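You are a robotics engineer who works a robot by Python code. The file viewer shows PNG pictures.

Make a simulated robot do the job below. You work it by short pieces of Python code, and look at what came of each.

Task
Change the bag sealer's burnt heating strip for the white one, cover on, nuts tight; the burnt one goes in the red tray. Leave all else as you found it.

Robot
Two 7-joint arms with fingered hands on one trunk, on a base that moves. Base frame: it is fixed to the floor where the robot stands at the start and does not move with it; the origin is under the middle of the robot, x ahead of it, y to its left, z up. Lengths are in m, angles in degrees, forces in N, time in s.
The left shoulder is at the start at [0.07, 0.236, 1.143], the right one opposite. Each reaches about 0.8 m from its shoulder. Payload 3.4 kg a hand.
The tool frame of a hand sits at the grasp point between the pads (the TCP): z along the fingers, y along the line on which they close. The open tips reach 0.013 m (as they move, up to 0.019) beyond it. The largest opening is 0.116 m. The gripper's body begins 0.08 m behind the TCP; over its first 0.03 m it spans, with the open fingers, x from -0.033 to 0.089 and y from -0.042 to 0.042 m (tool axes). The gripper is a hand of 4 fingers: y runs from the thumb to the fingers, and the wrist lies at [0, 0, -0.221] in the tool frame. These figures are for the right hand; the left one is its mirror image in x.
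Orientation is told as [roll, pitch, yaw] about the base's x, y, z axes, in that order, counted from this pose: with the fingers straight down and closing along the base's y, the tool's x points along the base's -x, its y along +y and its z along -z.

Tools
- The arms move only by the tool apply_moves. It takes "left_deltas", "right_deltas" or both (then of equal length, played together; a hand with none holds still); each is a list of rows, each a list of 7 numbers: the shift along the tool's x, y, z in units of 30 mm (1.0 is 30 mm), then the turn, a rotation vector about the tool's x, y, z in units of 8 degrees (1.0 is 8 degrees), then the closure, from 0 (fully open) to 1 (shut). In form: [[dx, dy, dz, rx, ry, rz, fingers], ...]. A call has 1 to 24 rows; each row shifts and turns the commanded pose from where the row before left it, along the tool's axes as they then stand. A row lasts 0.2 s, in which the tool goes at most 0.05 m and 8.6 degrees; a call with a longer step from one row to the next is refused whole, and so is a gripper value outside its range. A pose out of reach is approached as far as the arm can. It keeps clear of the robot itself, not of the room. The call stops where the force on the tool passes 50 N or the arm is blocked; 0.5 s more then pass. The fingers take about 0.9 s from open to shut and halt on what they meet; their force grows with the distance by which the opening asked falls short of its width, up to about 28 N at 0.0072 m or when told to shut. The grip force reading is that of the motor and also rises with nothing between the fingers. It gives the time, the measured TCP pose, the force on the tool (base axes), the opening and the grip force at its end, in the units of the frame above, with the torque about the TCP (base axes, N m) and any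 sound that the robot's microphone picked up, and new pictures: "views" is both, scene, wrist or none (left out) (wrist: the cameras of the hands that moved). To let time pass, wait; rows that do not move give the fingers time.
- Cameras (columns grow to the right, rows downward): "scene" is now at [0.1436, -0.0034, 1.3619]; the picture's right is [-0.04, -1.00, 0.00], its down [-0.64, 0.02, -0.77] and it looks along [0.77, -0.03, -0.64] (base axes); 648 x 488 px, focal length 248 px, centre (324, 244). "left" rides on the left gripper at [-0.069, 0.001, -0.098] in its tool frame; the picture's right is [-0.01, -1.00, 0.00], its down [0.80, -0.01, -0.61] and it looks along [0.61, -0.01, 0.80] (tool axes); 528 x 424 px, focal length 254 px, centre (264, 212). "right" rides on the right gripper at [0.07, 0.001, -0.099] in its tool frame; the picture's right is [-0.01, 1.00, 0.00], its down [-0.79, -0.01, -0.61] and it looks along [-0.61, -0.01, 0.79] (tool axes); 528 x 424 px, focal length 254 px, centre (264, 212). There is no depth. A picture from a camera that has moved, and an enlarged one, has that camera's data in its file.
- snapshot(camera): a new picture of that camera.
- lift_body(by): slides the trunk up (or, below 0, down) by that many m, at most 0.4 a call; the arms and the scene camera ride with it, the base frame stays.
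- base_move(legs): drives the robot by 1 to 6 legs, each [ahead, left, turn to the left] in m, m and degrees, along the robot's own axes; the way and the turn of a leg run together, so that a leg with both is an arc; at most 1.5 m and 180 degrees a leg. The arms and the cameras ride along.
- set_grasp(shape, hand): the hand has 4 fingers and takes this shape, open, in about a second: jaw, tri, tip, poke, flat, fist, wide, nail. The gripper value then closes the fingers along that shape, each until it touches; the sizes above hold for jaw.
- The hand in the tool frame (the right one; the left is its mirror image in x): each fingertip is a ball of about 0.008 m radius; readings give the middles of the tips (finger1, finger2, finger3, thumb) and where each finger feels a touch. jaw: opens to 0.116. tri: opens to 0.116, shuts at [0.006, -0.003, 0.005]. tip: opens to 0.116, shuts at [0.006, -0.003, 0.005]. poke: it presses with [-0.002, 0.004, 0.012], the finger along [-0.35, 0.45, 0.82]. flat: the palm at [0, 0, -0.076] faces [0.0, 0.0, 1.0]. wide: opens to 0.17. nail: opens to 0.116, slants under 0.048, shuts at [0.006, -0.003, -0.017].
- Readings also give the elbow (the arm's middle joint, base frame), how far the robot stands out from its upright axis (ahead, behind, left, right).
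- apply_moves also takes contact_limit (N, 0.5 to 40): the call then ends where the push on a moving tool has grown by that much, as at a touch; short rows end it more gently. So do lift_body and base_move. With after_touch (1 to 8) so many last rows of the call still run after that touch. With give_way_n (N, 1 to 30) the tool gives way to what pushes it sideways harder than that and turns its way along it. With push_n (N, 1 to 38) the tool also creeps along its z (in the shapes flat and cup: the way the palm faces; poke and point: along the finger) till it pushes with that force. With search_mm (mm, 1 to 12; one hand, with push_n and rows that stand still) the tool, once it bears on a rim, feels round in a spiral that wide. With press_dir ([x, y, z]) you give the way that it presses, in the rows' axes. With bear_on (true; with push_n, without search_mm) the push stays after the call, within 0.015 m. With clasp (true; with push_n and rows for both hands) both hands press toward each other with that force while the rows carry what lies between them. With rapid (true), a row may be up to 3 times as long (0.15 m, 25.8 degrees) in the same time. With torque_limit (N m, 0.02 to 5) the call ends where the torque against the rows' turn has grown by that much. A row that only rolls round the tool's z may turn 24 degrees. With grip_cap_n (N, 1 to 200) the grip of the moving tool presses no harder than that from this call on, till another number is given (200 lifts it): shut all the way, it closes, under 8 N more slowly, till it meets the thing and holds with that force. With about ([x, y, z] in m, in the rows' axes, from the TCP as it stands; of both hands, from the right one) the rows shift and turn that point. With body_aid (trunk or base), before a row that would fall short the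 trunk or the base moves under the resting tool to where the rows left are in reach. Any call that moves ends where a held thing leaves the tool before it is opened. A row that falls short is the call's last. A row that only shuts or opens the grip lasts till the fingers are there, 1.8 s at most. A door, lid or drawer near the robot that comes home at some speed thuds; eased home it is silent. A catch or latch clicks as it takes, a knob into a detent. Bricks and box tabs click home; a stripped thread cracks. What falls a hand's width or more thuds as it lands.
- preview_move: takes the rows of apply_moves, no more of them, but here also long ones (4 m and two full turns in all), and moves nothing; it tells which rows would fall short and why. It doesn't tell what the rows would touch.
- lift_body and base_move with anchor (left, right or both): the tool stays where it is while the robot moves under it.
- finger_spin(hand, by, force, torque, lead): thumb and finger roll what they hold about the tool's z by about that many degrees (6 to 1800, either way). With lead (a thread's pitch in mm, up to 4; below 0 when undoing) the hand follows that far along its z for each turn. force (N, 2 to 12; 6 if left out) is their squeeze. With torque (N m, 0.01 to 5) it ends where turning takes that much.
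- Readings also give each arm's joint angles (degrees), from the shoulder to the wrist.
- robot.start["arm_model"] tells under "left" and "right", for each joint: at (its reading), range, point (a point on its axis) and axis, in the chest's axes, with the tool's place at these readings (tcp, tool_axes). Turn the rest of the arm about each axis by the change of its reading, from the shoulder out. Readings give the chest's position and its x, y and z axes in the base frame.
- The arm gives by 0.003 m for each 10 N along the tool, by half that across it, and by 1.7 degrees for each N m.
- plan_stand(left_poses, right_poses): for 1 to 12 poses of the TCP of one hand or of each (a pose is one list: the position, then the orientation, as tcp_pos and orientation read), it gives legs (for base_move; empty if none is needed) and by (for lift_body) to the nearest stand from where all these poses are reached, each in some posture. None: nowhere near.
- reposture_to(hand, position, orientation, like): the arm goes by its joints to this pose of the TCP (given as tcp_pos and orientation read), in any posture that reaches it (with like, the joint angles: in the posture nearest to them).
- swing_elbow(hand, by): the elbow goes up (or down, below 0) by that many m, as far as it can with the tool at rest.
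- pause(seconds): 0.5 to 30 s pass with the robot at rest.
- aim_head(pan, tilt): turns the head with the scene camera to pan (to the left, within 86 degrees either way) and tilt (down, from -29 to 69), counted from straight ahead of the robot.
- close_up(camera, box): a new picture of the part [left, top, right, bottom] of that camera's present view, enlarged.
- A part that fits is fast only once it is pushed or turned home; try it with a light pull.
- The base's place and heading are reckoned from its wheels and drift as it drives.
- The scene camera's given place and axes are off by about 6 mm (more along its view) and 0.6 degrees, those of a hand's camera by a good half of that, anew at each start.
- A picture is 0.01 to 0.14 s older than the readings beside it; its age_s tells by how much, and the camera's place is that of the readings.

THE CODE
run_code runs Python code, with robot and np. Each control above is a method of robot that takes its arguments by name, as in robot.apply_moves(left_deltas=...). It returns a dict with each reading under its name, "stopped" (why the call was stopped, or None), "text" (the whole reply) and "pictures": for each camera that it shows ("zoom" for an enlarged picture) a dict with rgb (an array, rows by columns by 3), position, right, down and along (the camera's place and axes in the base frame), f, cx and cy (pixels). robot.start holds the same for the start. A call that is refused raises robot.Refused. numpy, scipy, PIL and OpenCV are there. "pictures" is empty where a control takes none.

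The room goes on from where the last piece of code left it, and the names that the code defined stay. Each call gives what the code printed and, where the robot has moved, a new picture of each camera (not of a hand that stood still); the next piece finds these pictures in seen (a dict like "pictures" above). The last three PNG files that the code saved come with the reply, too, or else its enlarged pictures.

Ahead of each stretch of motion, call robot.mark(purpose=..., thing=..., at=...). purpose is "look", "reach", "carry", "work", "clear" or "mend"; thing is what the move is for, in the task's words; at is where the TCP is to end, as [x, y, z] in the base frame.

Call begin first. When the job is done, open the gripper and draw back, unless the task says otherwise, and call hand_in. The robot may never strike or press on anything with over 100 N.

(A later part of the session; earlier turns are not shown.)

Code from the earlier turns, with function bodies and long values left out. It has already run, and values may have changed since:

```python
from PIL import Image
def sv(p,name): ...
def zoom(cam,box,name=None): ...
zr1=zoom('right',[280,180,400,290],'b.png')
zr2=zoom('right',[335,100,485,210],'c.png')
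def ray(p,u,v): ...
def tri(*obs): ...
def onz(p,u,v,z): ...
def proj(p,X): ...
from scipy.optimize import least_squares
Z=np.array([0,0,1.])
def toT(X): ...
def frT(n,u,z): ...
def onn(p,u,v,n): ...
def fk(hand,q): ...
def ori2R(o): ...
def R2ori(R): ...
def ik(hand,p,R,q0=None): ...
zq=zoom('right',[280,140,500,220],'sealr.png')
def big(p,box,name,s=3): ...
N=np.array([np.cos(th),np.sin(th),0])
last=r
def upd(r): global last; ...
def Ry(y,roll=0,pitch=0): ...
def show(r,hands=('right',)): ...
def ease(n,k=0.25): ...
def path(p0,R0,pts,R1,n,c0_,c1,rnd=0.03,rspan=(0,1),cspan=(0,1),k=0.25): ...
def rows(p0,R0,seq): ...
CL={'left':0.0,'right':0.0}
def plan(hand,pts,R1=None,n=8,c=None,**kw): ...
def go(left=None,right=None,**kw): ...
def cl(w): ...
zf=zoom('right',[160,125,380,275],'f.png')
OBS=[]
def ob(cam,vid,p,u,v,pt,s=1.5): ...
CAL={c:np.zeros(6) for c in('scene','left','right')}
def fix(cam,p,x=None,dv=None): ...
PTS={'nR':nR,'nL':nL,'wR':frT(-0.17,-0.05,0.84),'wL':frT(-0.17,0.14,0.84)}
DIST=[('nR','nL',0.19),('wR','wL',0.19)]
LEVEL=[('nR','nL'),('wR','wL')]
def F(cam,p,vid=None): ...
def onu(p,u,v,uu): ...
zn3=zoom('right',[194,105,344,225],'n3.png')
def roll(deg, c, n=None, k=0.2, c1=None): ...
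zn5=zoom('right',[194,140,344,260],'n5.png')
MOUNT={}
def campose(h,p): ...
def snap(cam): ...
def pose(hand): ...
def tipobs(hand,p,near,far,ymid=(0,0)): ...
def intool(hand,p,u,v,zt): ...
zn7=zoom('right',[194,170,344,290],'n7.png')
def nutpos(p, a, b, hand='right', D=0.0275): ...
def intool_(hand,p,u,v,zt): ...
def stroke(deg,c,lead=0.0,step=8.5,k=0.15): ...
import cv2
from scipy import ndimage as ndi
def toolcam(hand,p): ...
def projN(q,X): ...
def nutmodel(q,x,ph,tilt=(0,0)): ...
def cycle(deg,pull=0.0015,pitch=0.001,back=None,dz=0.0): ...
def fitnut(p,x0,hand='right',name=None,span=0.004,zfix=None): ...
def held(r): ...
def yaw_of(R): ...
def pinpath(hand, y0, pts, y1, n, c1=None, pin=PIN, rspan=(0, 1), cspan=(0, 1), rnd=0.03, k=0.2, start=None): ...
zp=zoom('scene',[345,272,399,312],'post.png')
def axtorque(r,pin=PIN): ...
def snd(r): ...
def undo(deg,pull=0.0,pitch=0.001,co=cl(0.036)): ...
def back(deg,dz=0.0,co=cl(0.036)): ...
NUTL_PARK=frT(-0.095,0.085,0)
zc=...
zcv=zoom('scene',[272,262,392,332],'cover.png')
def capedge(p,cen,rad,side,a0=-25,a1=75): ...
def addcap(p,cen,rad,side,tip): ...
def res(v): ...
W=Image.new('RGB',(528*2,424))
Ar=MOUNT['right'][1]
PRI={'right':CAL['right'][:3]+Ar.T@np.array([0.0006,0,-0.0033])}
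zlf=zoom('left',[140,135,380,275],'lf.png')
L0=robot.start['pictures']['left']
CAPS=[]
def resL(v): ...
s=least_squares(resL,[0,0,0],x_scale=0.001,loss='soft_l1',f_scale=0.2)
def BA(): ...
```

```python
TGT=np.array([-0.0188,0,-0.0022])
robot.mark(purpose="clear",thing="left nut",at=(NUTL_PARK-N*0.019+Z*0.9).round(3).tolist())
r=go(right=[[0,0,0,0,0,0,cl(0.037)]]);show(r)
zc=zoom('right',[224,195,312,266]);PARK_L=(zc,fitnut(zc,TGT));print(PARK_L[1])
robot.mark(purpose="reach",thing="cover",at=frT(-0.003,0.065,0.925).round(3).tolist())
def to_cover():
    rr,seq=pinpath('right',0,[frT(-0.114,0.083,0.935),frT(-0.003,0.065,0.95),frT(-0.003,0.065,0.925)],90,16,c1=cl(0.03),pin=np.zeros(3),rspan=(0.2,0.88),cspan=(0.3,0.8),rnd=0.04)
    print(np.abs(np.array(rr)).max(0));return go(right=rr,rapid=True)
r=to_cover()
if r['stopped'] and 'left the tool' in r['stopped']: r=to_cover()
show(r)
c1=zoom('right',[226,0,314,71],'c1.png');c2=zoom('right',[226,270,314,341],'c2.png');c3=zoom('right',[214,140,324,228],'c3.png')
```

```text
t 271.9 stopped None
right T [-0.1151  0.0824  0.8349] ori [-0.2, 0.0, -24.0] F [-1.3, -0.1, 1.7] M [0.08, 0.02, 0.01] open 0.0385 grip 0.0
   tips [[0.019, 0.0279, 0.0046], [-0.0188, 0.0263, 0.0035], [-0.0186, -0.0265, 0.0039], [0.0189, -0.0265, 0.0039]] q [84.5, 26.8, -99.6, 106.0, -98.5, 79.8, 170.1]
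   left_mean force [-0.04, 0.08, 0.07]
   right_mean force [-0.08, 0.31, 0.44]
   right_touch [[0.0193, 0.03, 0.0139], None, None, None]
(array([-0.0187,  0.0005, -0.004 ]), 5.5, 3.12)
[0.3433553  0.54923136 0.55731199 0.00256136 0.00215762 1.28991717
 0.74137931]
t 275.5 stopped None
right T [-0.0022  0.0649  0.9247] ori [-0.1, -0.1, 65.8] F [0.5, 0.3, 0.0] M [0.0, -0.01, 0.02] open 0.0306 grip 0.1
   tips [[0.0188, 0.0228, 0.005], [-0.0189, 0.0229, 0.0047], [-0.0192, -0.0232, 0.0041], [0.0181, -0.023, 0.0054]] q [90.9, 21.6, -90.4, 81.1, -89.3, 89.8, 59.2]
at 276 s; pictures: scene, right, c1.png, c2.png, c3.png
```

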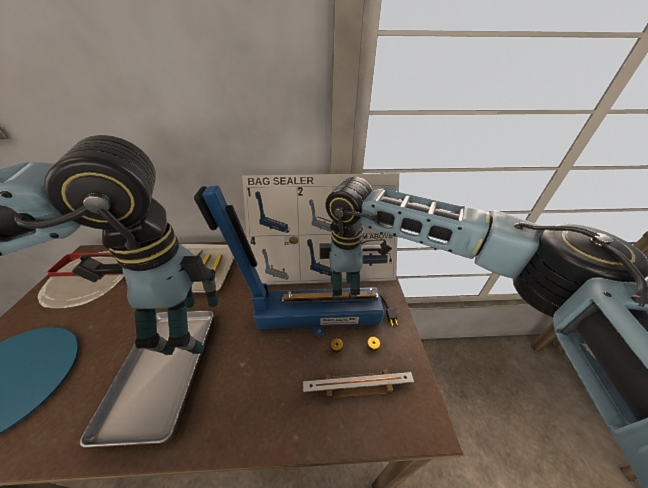

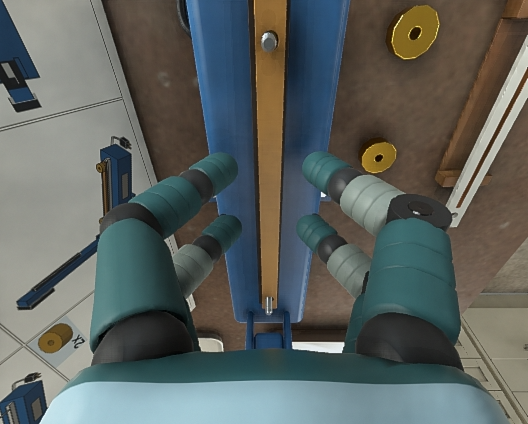

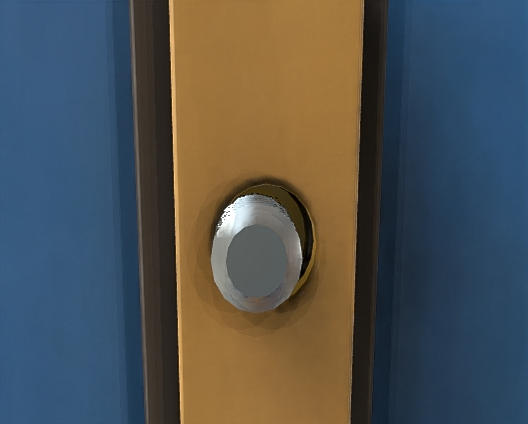

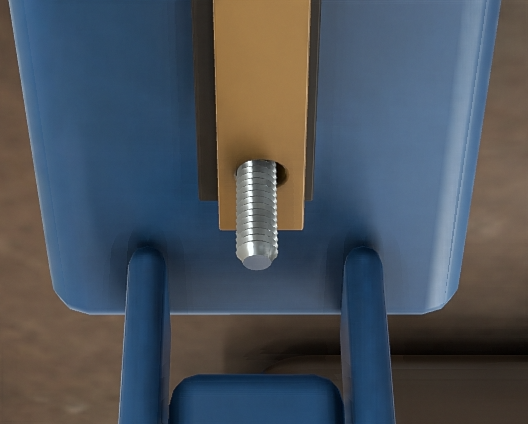

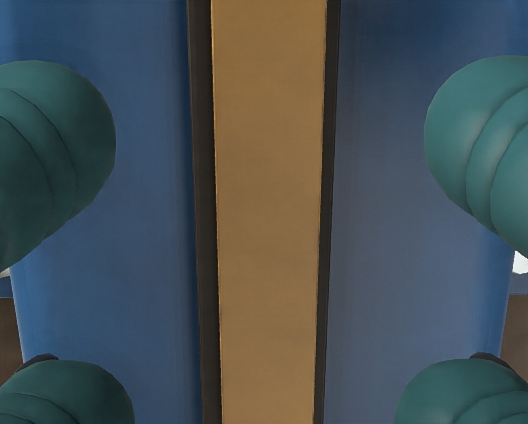

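```python
def pair(hand,pa,a,pb,b,D=0.19):
    zs_=np.array([0.0,0.05]);ds=[np.linalg.norm(intool_(hand,pa,*a,z)-intool_(hand,pb,*b,z)) for z in zs_]
    z=zs_[0]+(D-ds[0])/(ds[1]-ds[0])*(zs_[1]-zs_[0]);return intool_(hand,pa,*a,z).round(4),intool_(hand,pb,*b,z).round(4)
pR,pL=pair('right',c1,(256,260),c2,(256,262));print('post tops',pR,pL)
hR,hL=pair('right',c1,(263,245),c2,(262,174));print('holes',hR,hL)
P,R=campose('right',c1);print(toT(P),R2ori(R));print([toT(P+R@x) for x in(pR,pL,hR,hL)])
zc_=hR[2]
for p,v,us in((c1,245,(139,176,356,379)),(c3,140,(192,215,323,336)),(c3,400,(202,221,315,325)),(c2,180,(198,218,305,314))):
    print([intool('right',p,u,v,zc_+dz)[:2].tolist() for u,dz in zip(us,(0.004,0,0,0.004))])
print('hole dia',intool('right',c1,212,245,zc_),intool('right',c1,315,245,zc_),'post',intool('right',c1,211,255,pR[2]+.003),intool('right',c1,302,255,pR[2]+.003))
print('cover end',intool('right',c2,260,230,zc_),'strip end',intool('right',c2,208,200,zc_+0.004))
ob('right','r5',c1,256,260,'pR');ob('right','r5',c2,256,262,'pL');ob('scene','s2',zp,309,211,'pR');ob('scene','s3',zcv,96,216,'pL')
ob('right','r5',c1,263,245,'hR');ob('right','r5',c2,262,174,'hL');ob('scene','s2',zp,302,261,'hR')
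PTS.update(pR=P+R@pR,pL=P+R@pL,hR=P+R@hR,hL=P+R@hL);DIST+=[('pR','pL',0.19),('hR','hL',0.19)];LEVEL+=[('pR','pL'),('hR','hL')]
Vv=BA();print(Vv['r5']*1000)
```

```text
post tops [ 0.0671 -0.0004  0.014 ] [-0.1229 -0.      0.014 ]
holes [0.0671 0.0003 0.0282] [-0.1229  0.001   0.0282]
[-0.0028  0.0649  0.9246] [-0.15296808 -0.10725247 65.6305311 ]
[array([-0.0024, -0.0022,  0.9105]), array([-0.0026,  0.1878,  0.9109]), array([-0.0031, -0.0021,  0.8963]), array([-0.0035,  0.1879,  0.8967])]
[[0.0669, -0.0089], [0.0671, -0.006], [0.067, 0.007], [0.0667, 0.009]]
[[0.0035, -0.0088], [0.0056, -0.0058], [0.0055, 0.0072], [0.0033, 0.0091]]
[[-0.0386, -0.0087], [-0.0353, -0.0059], [-0.0354, 0.0074], [-0.0387, 0.0091]]
[[-0.1305, -0.0087], [-0.1245, -0.0055], [-0.1245, 0.0074], [-0.1306, 0.0091]]
hole dia [ 0.0671 -0.0034  0.0282] [0.067  0.004  0.0282] post [ 0.0672 -0.0033  0.017 ] [0.0672 0.0027 0.017 ]
cover end [-0.1377  0.0008  0.0282] strip end [-0.1359 -0.0073  0.0322]
scene [ 0.5  0.  -2.4] [0.02 0.11 0.09]
left [ 4.2 -2.2 -8.8] [-0.13 -0.05  0.24]
right [-2.4 -0.9 -6.8] [-0.07 -0.27 -0.08]
nR [-0.0029 -0.0017  0.9126] +- [0.5 0.4 0.9]
nL [-0.0034  0.1881  0.9127] +- [0.8 0.7 0.9]
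wR [-0.1717 -0.0485  0.8383] +- [0.8 0.7 1.1]
wL [-0.179   0.1411  0.8382] +- [0.7 0.7 1.1]
pR [-0.0024 -0.0021  0.9108] +- [0.7 0.7 1. ]
pL [-0.0025  0.1879  0.9108] +- [0.9 1.  1. ]
hR [-0.0031 -0.0021  0.8966] +- [0.7 0.7 1.1]
hL [-0.0035  0.188   0.8966] +- [0.9 1.1 1.1]
cost 24.4 n 42
[ 0.0184741   0.06536739 -0.01164934 -0.02065862  0.04391357  0.02018343]
at 276 s; pictures: none, as the robot has not moved
```

```python
robot.mark(purpose="reach",thing="cover",at=frT(-0.003,0.065,0.903).round(3).tolist())
d=np.array([0,0.0004,0.0219])
rr=[[*map(float,d*s/0.03),0,0,0,cl(0.024)] for s in np.diff(np.r_[0,ease(4)])]
r=go(right=rr);show(r)
c1=zoom('right',[226,0,314,71],'c1.png');c2=zoom('right',[226,285,314,356],'c2.png');c3=zoom('right',[214,150,324,238],'c3.png')
```

```text
t 276.7 stopped None
right T [-0.0046  0.0641  0.9029] ori [-0.1, -0.1, 65.8] F [-0.8, -0.3, 0.3] M [0.0, 0.06, -0.02] open 0.0239 grip 0.0
   tips [[0.0191, 0.0196, 0.0054], [-0.0188, 0.019, 0.0034], [-0.0188, -0.02, 0.005], [0.0185, -0.0206, 0.0046]] q [88.9, 21.7, -91.6, 81.4, -90.9, 87.6, 59.6]
at 277 s; pictures: scene, right, c1.png, c2.png, c3.png
```

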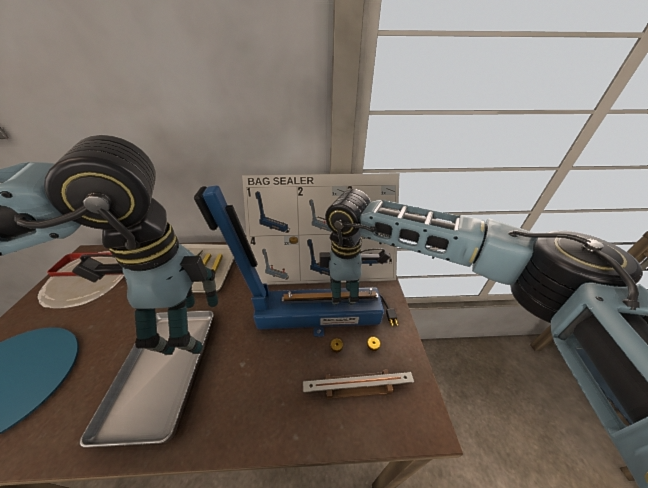

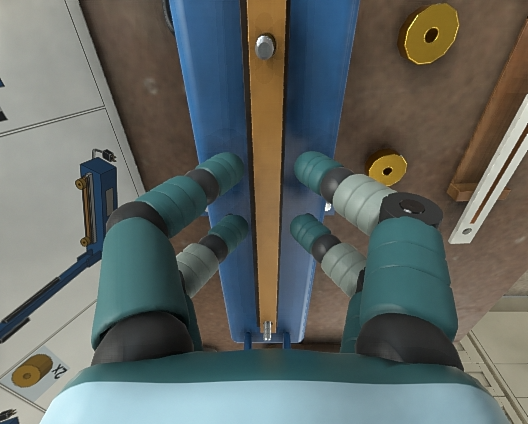

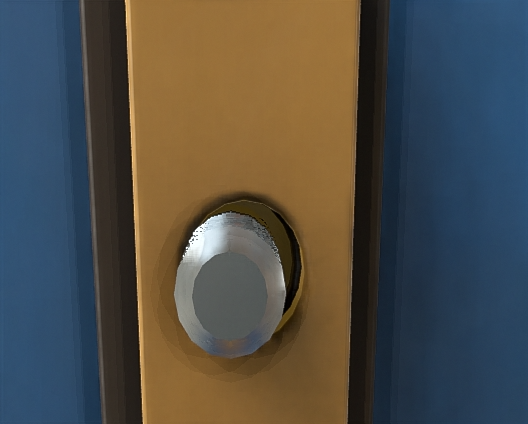

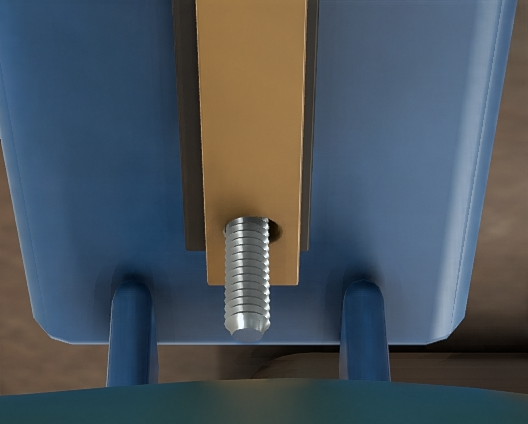

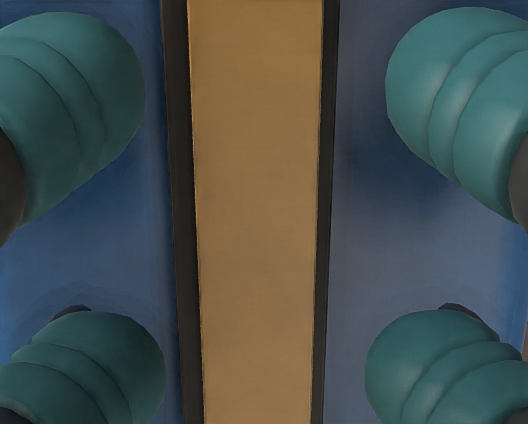

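```python
pR,pL=pair('right',c1,(229,296),c2,(247,335));print('post tops',pR,pL)
hR,hL=pair('right',c1,(242,272),c2,(253,231));print('holes',hR,hL)
zc_=hR[2]
for p,v,us in((c1,272,(96,137,351,381)),(c3,90,(165,192,321,337)),(c3,370,(180,202,312,325))):
    print([intool('right',p,u,v,zc_+dz)[:2].tolist() for u,dz in zip(us,(0.005,0,0,0.005))])
CAPS=[]
for cen,rad,side in [((467,90),82,1),((429,374),66,1),((101,376),66,-1),((64,95),82,-1)]:
    pts=capedge(c3,cen,rad,side);q=toolcam('right',c3);x0=0.019 if cen[1]<200 else -0.019
    def f(v): return np.array([(np.linalg.norm(np.cross(np.array([x0,v[0],v[1]])-ray(q,u,w)[0],ray(q,u,w)[1]))-0.0078)*1000 for u,w in pts])
    s=least_squares(f,[side*0.02,0.005],x_scale=0.001,loss='soft_l1',f_scale=0.2);print(x0,s.x.round(4))
```

```text
post tops [ 0.0671 -0.002  -0.0086] [-0.1229 -0.0014 -0.0086]
holes [ 0.0671 -0.0013  0.0055] [-0.1229 -0.0005  0.0055]
[[0.0668, -0.0105], [0.0672, -0.0076], [0.0671, 0.0053], [0.0667, 0.0075]]
[[0.0152, -0.0105], [0.0178, -0.0074], [0.0177, 0.0055], [0.015, 0.0075]]
[[-0.0233, -0.0104], [-0.019, -0.0074], [-0.0191, 0.0055], [-0.0234, 0.0075]]
0.019 [0.0193 0.0033]
-0.019 [0.0194 0.0042]
-0.019 [-0.0174  0.0032]
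0.019 [-0.0172  0.001 ]
at 277 s; pictures: none, as the robot has not moved
```

```python
r=go(right=[[0,-0.0012/0.03,-0.0008/0.03,0,0,0,cl(0.021)],[0]*6+[1.0],[0]*6+[1.0],[0]*6+[1.0]],grip_cap_n=9);show(r)
c1=zoom('right',[226,0,314,71],'c1.png');c2=zoom('right',[226,285,314,356],'c2.png');c3=zoom('right',[214,150,324,238],'c3.png')
```

```text
t 278.5 stopped None
right T [-0.0033  0.0642  0.9039] ori [-0.1, 0.0, 65.8] F [0.2, 0.7, 1.0] M [-0.02, 0.02, 0.0] open 0.0109 grip 4.9
   tips [[0.0187, 0.0123, 0.0043], [-0.019, 0.0114, 0.004], [-0.0189, -0.0119, 0.0039], [0.0187, -0.0114, 0.0035]] q [89.0, 21.5, -91.6, 81.1, -90.8, 87.7, 59.4]
   left_mean force [-0.34, -0.09, -0.08]
   right_mean force [0.37, 0.11, 1.26]
   right_touch [[0.019, 0.0061, 0.0074], [-0.0192, 0.0065, 0.0066], [-0.0189, -0.0072, 0.0069], [0.0191, -0.0075, 0.0068]]
at 278 s; pictures: scene, right, c1.png, c2.png, c3.png
```

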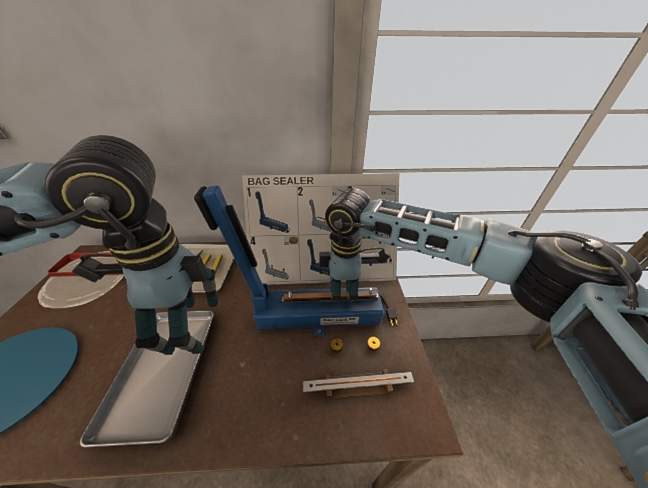

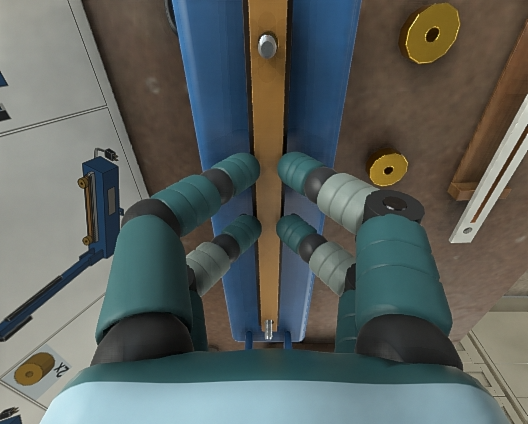

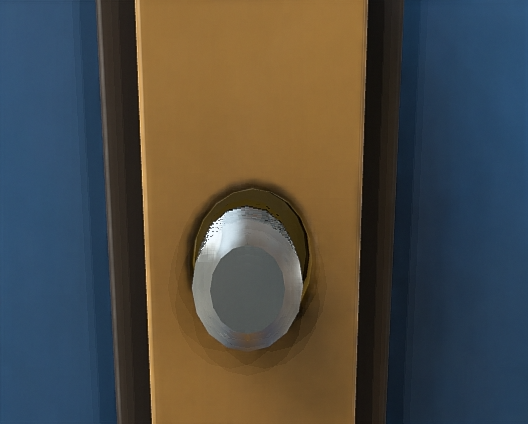

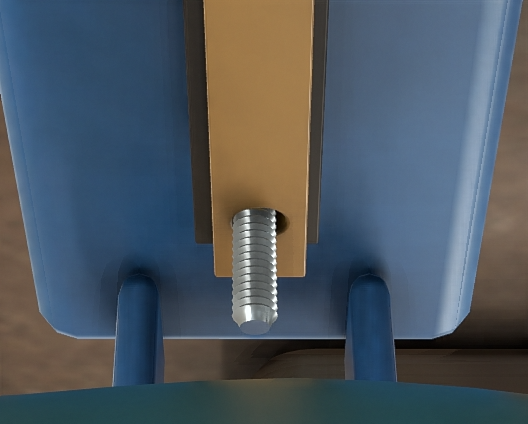

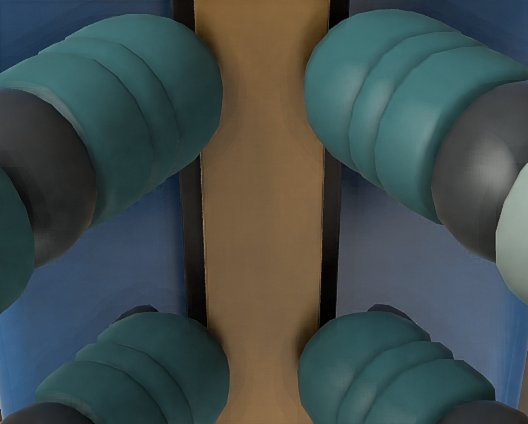

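```python
r=go(right=[[0]*6+[cl(0.018)],[0,0,0.0021/0.03,0,0,0,cl(0.018)],[0]*6+[1.0],[0]*6+[1.0],[0]*6+[1.0]],grip_cap_n=10);show(r)
c1=zoom('right',[226,0,314,71],'c1.png');c2=zoom('right',[226,285,314,356],'c2.png');c3=zoom('right',[214,150,324,238],'c3.png')
```

```text
t 281.3 stopped None
right T [-0.0034  0.0649  0.9018] ori [-0.1, -0.1, 65.8] F [-0.4, -0.8, 3.9] M [0.01, -0.02, 0.02] open 0.0117 grip 9.8
   tips [[0.0187, 0.0123, 0.0043], [-0.019, 0.0114, 0.004], [-0.0189, -0.0119, 0.0039], [0.0187, -0.0114, 0.0035]] q [88.8, 21.2, -91.7, 80.6, -91.0, 87.5, 59.2]
   left_mean force [-0.13, 0.01, -0.09]
   right_mean force [-0.33, 0.19, 1.44]
   right_touch [[0.0198, 0.0068, 0.0048], [-0.0191, 0.0065, 0.0055], [-0.0193, -0.007, 0.0048], [0.0193, -0.0063, 0.0048]]
at 281 s; pictures: scene, c1.png, c2.png, c3.png
```

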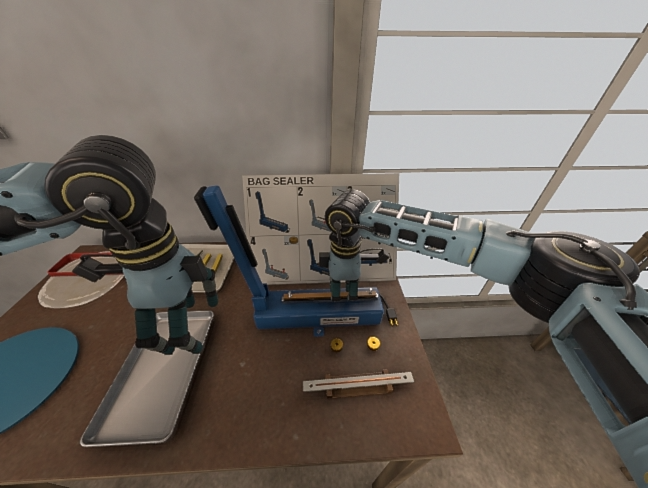

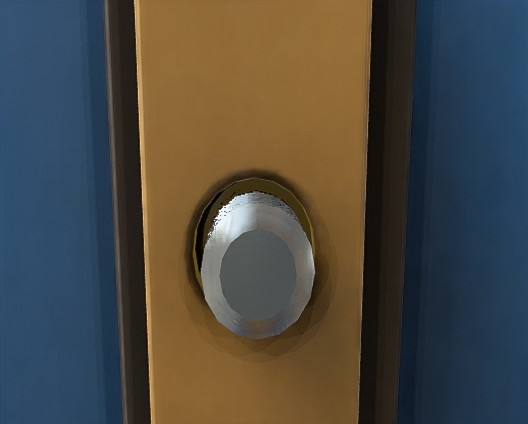

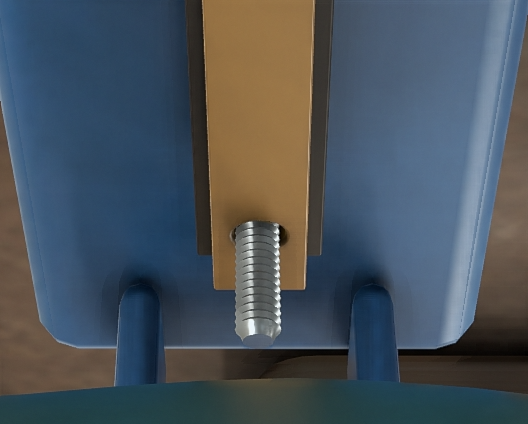

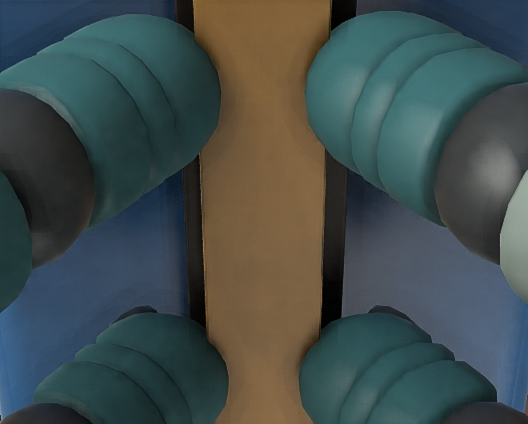

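```python
COV0=(c1,c2,c3,pose('right'))
robot.mark(purpose="carry",thing="cover",at=frT(-0.003,0.065,0.928).round(3).tolist())
r=go(right=[[0,0,-0.0025/0.03,0,0,0,1.0]]*4,contact_limit=6);show(r)
c1=zoom('right',[226,0,314,71],'c1.png');c2=zoom('right',[226,285,314,356],'c2.png');c3=zoom('scene',[272,262,392,332],'c3.png')
```

```text
t 282.5 stopped None
right T [-0.0023  0.0644  0.9107] ori [-0.1, 0.0, 65.8] F [-0.4, 0.9, -0.4] M [-0.02, -0.03, 0.0] open 0.0124 grip 10.0
   tips [[0.0187, 0.0123, 0.0043], [-0.019, 0.0114, 0.004], [-0.0189, -0.0119, 0.0039], [0.0192, -0.0118, 0.003]] q [89.5, 21.5, -91.2, 80.9, -90.5, 88.3, 59.2]
   right_touch [[0.0191, 0.0055, 0.0048], [-0.0197, 0.0056, 0.0045], [-0.0183, -0.0069, 0.0061], [0.019, -0.0067, 0.0052]]
at 282 s; pictures: scene, right, c1.png, c2.png, c3.png
```

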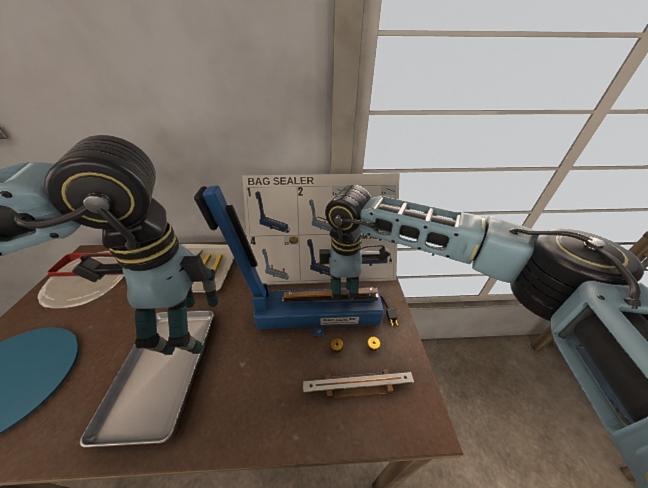

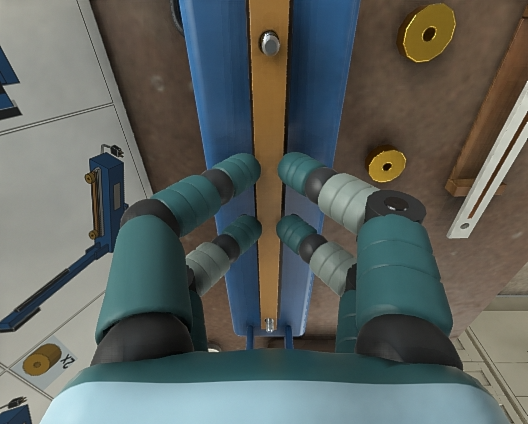

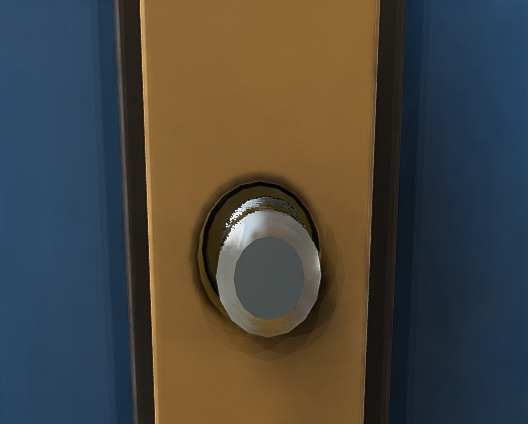

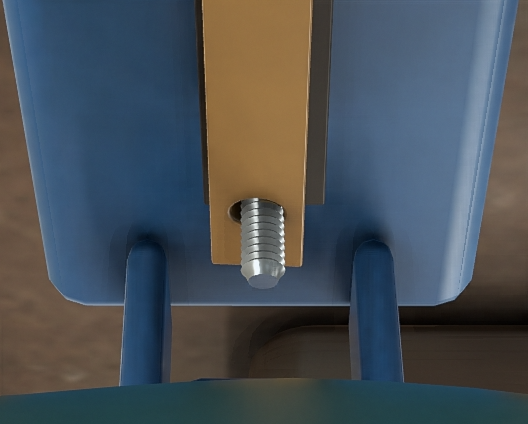

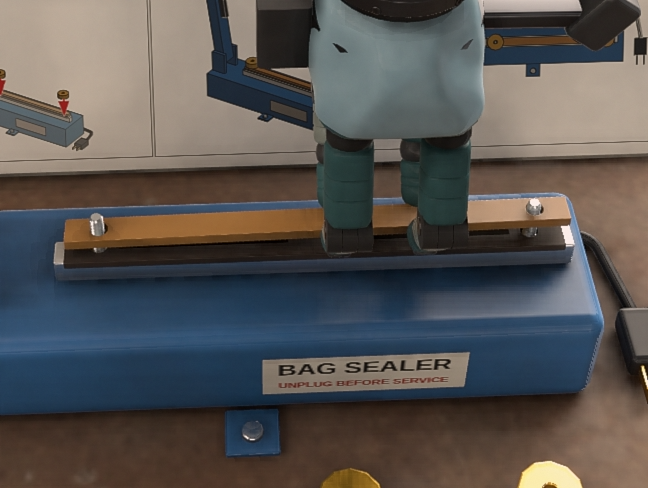

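```python
r=go(right=[[0,0.0007/0.03,-0.001/0.03,0,0,0,1.0]]+[[0,0,-0.0025/0.03,0,0,0,1.0]]*3+[[0]*6+[1.0]]*2,contact_limit=6,grip_cap_n=14);show(r)
c1=zoom('right',[226,0,314,71],'c1.png');c2=zoom('right',[226,285,314,356],'c2.png');c3=zoom('scene',[272,262,392,332],'c3.png')
```

```text
t 283.4 stopped stopped in row 2 (right hand): the force on the tool changed by as much as was asked; the commanded pose now lies on the row's line, as far along as the tool got
right T [-0.0039  0.065   0.9121] ori [-0.1, -0.1, 65.8] F [0.4, 1.0, -0.9] M [0.01, 0.02, -0.01] open 0.0091 grip 14.0
   tips [[0.0193, 0.0049, 0.0028], [-0.0188, 0.006, 0.002], [-0.0181, -0.0065, 0.002], [0.019, -0.0076, 0.0024]] q [89.6, 21.6, -91.1, 81.2, -90.4, 88.5, 59.4]
   right_touch [[0.0178, 0.0036, 0.009], [-0.0187, 0.0026, 0.0065], [-0.0176, -0.0052, 0.0079], [0.0189, -0.0058, 0.0088]]
at 283 s; pictures: scene, c1.png, c2.png, c3.png
```

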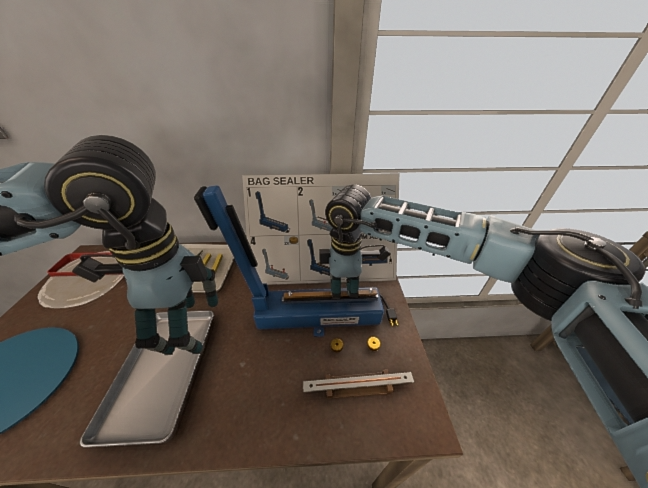

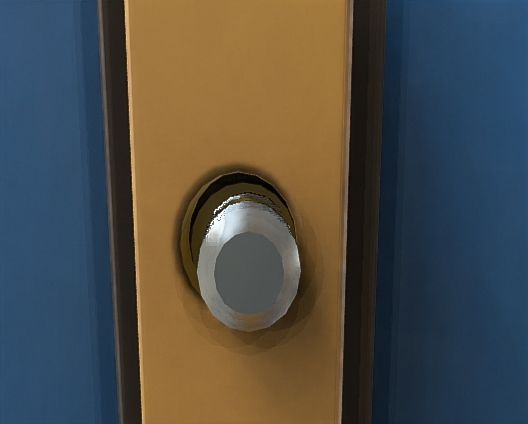

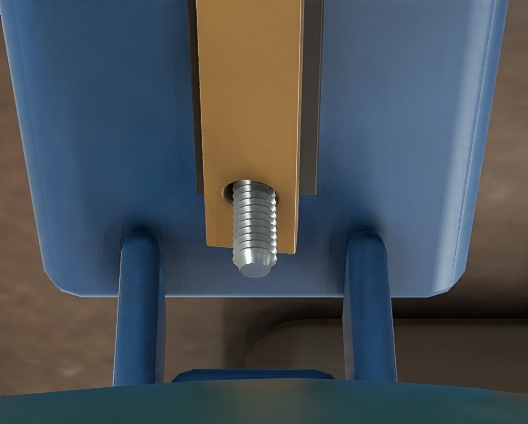

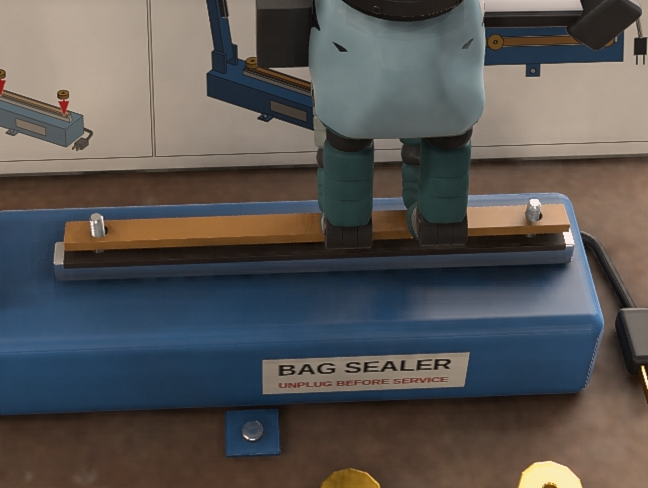

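```python
print(r['text'])
c4=zoom('right',[214,140,324,250],'c4.png');c5=zoom('scene',[322,280,376,315],'c5.png');c6=zoom('left',[320,200,500,350],'c6.png')
```

```text
time: 283.4
left_tcp_pos: [0.6533, 0.2754, 1.0399]
left_orientation: [-0.1, 0.1, 65.8]
left_wrist_force: [0.0, -0.1, 0.2]
left_wrist_torque: [0.04, -0.03, -0.01]
left_opening: 0.0596
left_grip_force: 0.0
left_shape: jaw
left_fingertips: [[-0.0187, 0.0381, 0.005], [0.0185, 0.0383, 0.0049], [0.0191, -0.0385, 0.0049], [-0.0182, -0.0374, 0.0055]]
left_joint angles: [111.8, 58.3, -89.0, 126.2, -69.2, 98.7, 69.8]
left_elbow: [0.6403, 0.5751, 1.2061]
right_tcp_pos: [0.6937, -0.0147, 0.9121]
right_orientation: [-0.1, -0.1, 65.8]
right_wrist_force: [0.4, 1.0, -0.9]
right_wrist_torque: [0.01, 0.02, -0.01]
right_opening: 0.0091
right_grip_force: 14.0
right_shape: tip
right_fingertips: [[0.0193, 0.0049, 0.0028], [-0.0188, 0.006, 0.002], [-0.0181, -0.0065, 0.002], [0.019, -0.0076, 0.0024]]
right_touch: [[0.0178, 0.0036, 0.009], [-0.0187, 0.0026, 0.0065], [-0.0176, -0.0052, 0.0079], [0.0189, -0.0058, 0.0088]]
right_joint angles: [89.6, 21.6, -91.1, 81.2, -90.4, 88.5, 59.4]
right_elbow: [0.425, -0.1663, 1.1413]
right joints allow a turn about the tool's z of: [110.0, -230.0]
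trunk travel left (down, up): [-0.65, 0.29]
robot x, y, heading: [0.2461, 0.2528, -24.3]
stands out: [0.569, 0.263, 0.516, 0.373]
chest position: [0.251, 0.2519, 1.1432]
chest axes: [[0.9109, -0.4125, -0.0028], [0.4125, 0.9109, -0.0008], [0.0029, -0.0005, 1.0]]
head pan, tilt: [-2.1, 39.4]
stopped in row 2 (right hand): the force on the tool changed by as much as was asked; the commanded pose now lies on the row's line, as far along as the tool got
at 283 s; pictures: c4.png, c5.png, c6.png
```

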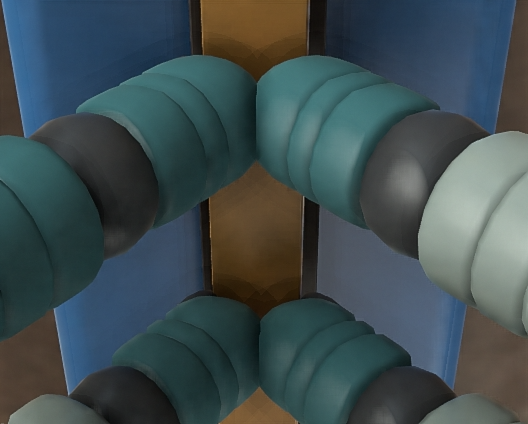

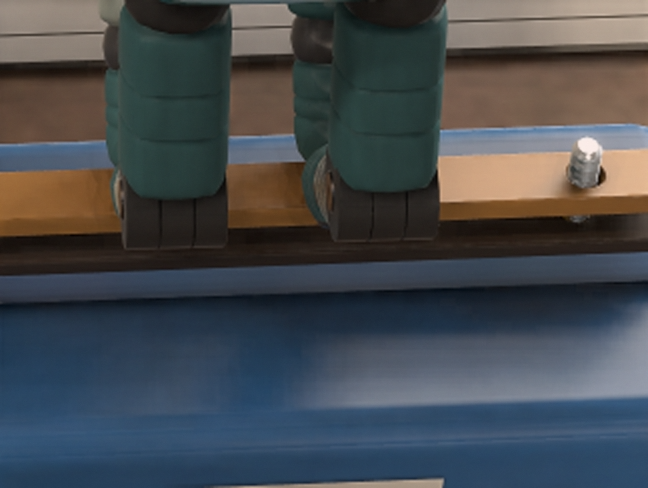

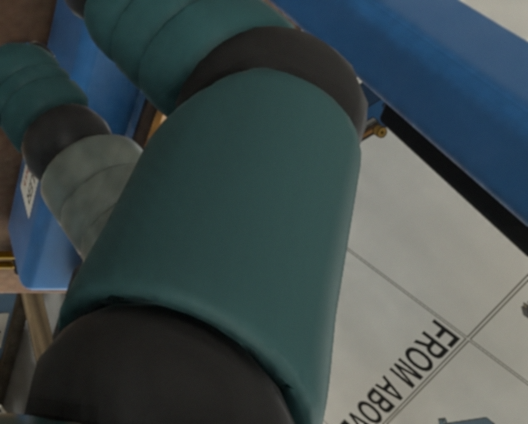

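```python
print(pair('right',c1,(240,247),c2,(250,192)),pair('right',c1,(248,273),c2,(254,269)))
cA=(c1,c2,c4)
r=go(right=[[0,0.0009/0.03,-0.001/0.03,0,0,0,1.0]]+[[0,0,-0.002/0.03,0,0,0,1.0]]*3+[[0]*6+[1.0]]*4,contact_limit=6);show(r)
c1=zoom('right',[226,0,314,71],'c1.png');c2=zoom('right',[226,285,314,356],'c2.png');c3=zoom('scene',[272,262,392,332],'c3.png')
```

```text
(array([ 0.0681, -0.0014,  0.0106]), array([-0.1219, -0.0009,  0.0106])) (array([ 0.0675, -0.001 , -0.    ]), array([-0.1225, -0.0005, -0.    ]))
t 285.2 stopped None
right T [-0.0047  0.0639  0.9191] ori [-0.1, -0.1, 65.8] F [-0.6, -0.7, 0.4] M [-0.02, 0.0, -0.02] open 0.0091 grip 14.0
   tips [[0.0193, 0.0049, 0.0028], [-0.0184, 0.0063, 0.0016], [-0.0181, -0.0065, 0.002], [0.019, -0.0076, 0.0024]] q [90.3, 21.7, -90.6, 81.5, -89.9, 89.3, 59.6]
   left_mean force [-0.01, 0.11, 0.39]
   right_mean force [0.19, -0.02, 0.02]
   right_touch [[0.018, 0.004, 0.0093], [-0.0189, 0.0033, 0.0066], [-0.0171, -0.0042, 0.0075], [0.0189, -0.0057, 0.0091]]
at 285 s; pictures: scene, right, c1.png, c2.png, c3.png
```

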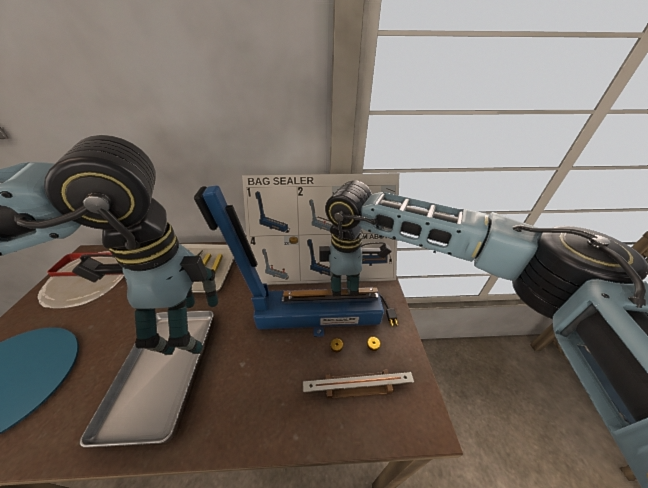

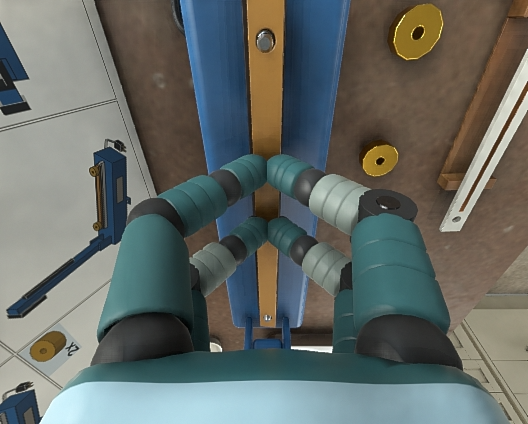

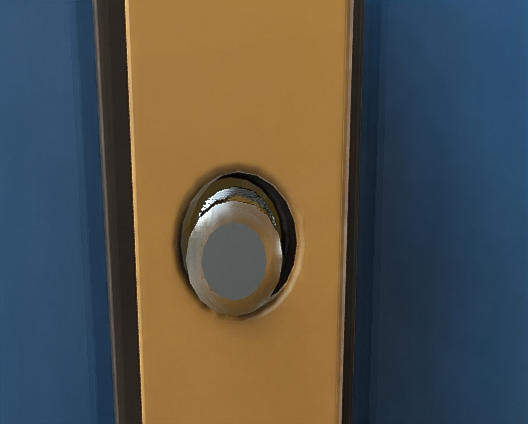

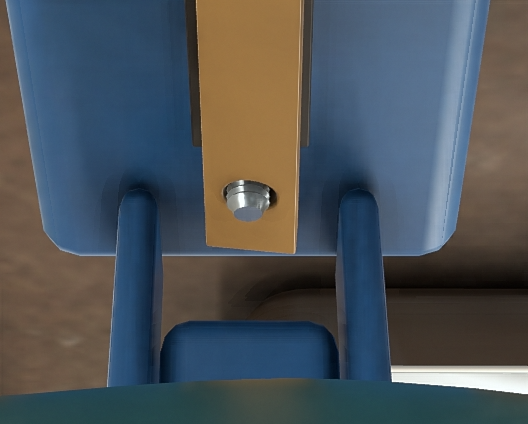

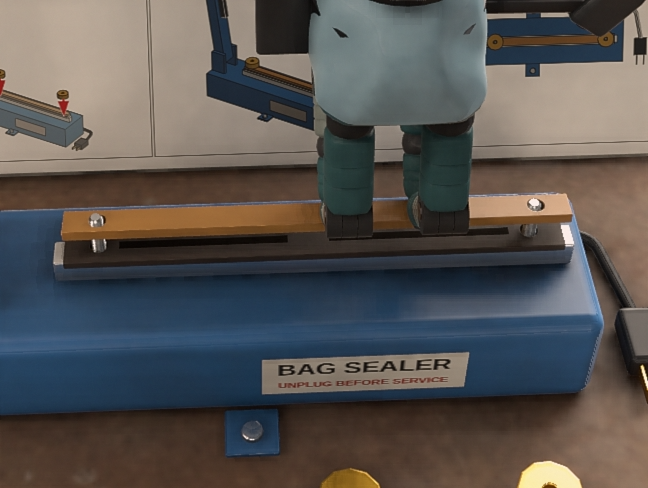

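```python
COVREF=(c1,c2)
r=go(right=[[0,0,-0.004/0.03,0,0,0,1.0]]*4,contact_limit=5);show(r)
def armcheck(hand,P,R):
    cp=np.array(last['chest position']);CA=np.array(last['chest axes']).T
    q,e,el=ik(hand,CA.T@(P-cp),CA.T@R,last[hand+'_joint angles'])
    pts=[cp+CA@p for p in fk(hand,q)[2]];el,wr=pts[3],pts[5]
    lev=[frT(-0.003,0.188+0.07+0.13*(z-0.92)+du,z) for z in np.linspace(0.92,1.17,12) for du in(-0.012,0.012)]
    dm=min(np.linalg.norm(el+(wr-el)*t-l) for t in np.linspace(0,1,30) for l in lev)
    return q,e,toT(el),round(dm,3)
for u,z in((0.122,0.893),(0.122,0.93)): print(armcheck('left',frT(-0.003,u,z),Ry(90)))
print(armcheck('left',frT(-0.176,0.075,0.84),Ry(92.2)))
rl,seq=pinpath('left',90,[frT(-0.15,0.15,1.0),frT(-0.003,0.122,0.955),frT(-0.003,0.122,0.922)],90,20,c1=cl(0.036),pin=np.zeros(3),rnd=0.06)
print(robot.preview_move(left_deltas=rl)['text'])
zL=zoom('scene',[0,100,240,380],'larm.png')
```

```text
t 286.5 stopped None
right T [-0.0046  0.0644  0.9356] ori [-0.1, 0.0, 65.8] F [0.0, -0.2, 0.0] M [0.01, 0.01, 0.0] open 0.0091 grip 13.7
   tips [[0.0193, 0.0049, 0.0028], [-0.0184, 0.0063, 0.0016], [-0.0181, -0.0065, 0.002], [0.019, -0.0076, 0.0024]] q [91.6, 21.6, -89.7, 81.3, -88.8, 90.9, 59.6]
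   right_touch [[0.0181, 0.0034, 0.0092], [-0.0185, 0.003, 0.0081], [-0.018, -0.0053, 0.0082], [0.0192, -0.0056, 0.0095]]
(array([  93.,    8., -100.,   69.,  -84.,   82.,   61.]), 0.0, array([-0.1752,  0.3716,  1.1525]), np.float64(0.084))
(array([ 96.,   8., -98.,  69., -82.,  86.,  61.]), 0.0, array([-0.1761,  0.3715,  1.1678]), np.float64(0.087))
(array([  88.,    8., -103.,  103.,  -95.,   78.,   98.]), 0.0, array([-0.1755,  0.3719,  1.127 ]), np.float64(0.173))
left hand would fall short: row 16, 17, 18, 19 (row 16: the arm would meet the other arm; short by 0.021 m and 0.0 degrees; the last pose is in reach with the trunk moved by -0.2 m; with body_aid the robot looks for a place from which the rows are in reach)
left fingertips at the last pose, as now bent (base frame): [[0.691, 0.07, 0.919], [0.675, 0.036, 0.919], [0.744, 0.004, 0.919], [0.76, 0.039, 0.919]]
at 287 s; pictures: scene, right, larm.png
```

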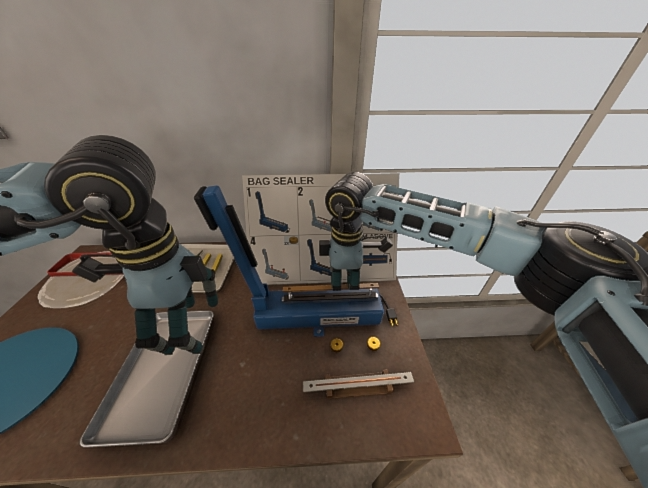

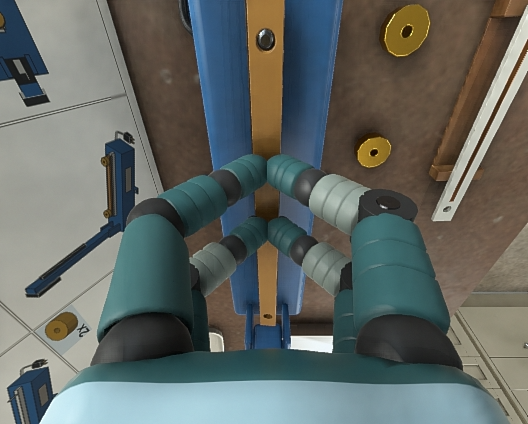

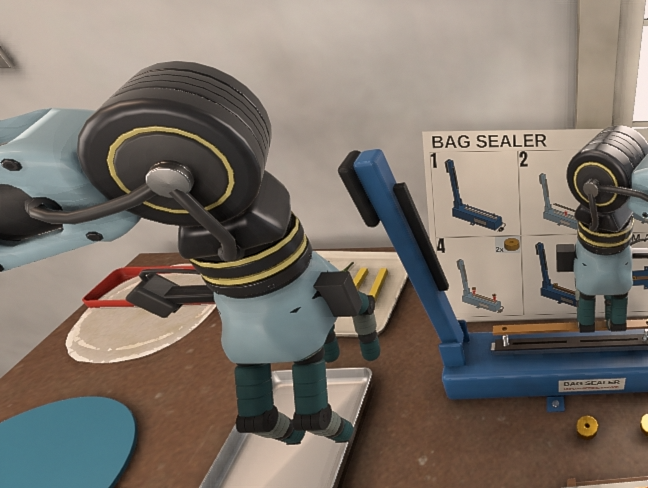

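```python
rr,seqr=pinpath('right',90,[frT(-0.03,0.04,0.965),frT(-0.19,-0.17,0.985)],90,14,pin=np.zeros(3),rnd=0.04,k=0.3)
rl,seql=pinpath('left',90,[frT(-0.14,0.14,1.0),frT(-0.003,0.122,0.955),frT(-0.003,0.122,0.922)],90,17,c1=cl(0.036),pin=np.zeros(3),rnd=0.06)
rl=[[0]*6+[CL['left']]]*5+rl;rr=rr+[[0]*6+[1.0]]*(len(rl)-len(rr))
print(robot.preview_move(left_deltas=rl,right_deltas=rr)['text'])
robot.mark(purpose="reach",thing="burnt heating strip",at=frT(-0.003,0.122,0.922).round(3).tolist())
r=go(left=rl,right=rr);show(r,('left','right'))
print(toT(r['left_elbow']))
l1=zoom('left',[210,0,298,71],'l1.png');l2=zoom('left',[210,270,298,341],'l2.png');l3=zoom('scene',[190,165,390,330],'l3.png')
```

```text
every row is in reach
left fingertips at the last pose, as now bent (base frame): [[0.69, 0.071, 0.919], [0.675, 0.036, 0.919], [0.744, 0.005, 0.919], [0.76, 0.039, 0.919]]
right fingertips at the last pose, as now bent (base frame): [[0.415, -0.168, 0.982], [0.429, -0.133, 0.983], [0.441, -0.139, 0.982], [0.426, -0.174, 0.982]]
t 292.1 stopped None
left T [-0.0054  0.1218  0.925 ] ori [-0.1, 0.0, 65.8] F [-0.4, 0.1, 0.4] M [0.03, -0.01, 0.0] open 0.0375 grip 0.1
   tips [[-0.019, 0.0258, 0.0036], [0.0185, 0.0255, 0.0046], [0.0186, -0.0254, 0.0051], [-0.0195, -0.0258, 0.0039]] q [96.4, 8.8, -98.6, 71.3, -81.7, 84.7, 61.9]
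right T [-0.1897 -0.1715  0.984 ] ori [0.3, -0.3, 65.7] F [0.9, 0.1, -0.4] M [-0.02, 0.0, -0.01] open 0.0091 grip 14.6
   tips [[0.0193, 0.0049, 0.0028], [-0.0186, 0.0048, 0.0007], [-0.0187, -0.0054, 0.0022], [0.019, -0.0076, 0.0024]] q [94.5, 86.4, -80.5, 135.4, -79.5, 99.5, 49.6]
   right_touch [[0.0193, 0.0032, 0.0082], None, None, [0.0175, -0.0067, 0.0088]]
[-0.1766  0.3758  1.1708]
at 292 s; pictures: scene, right, left, l1.png, l2.png, l3.png
```

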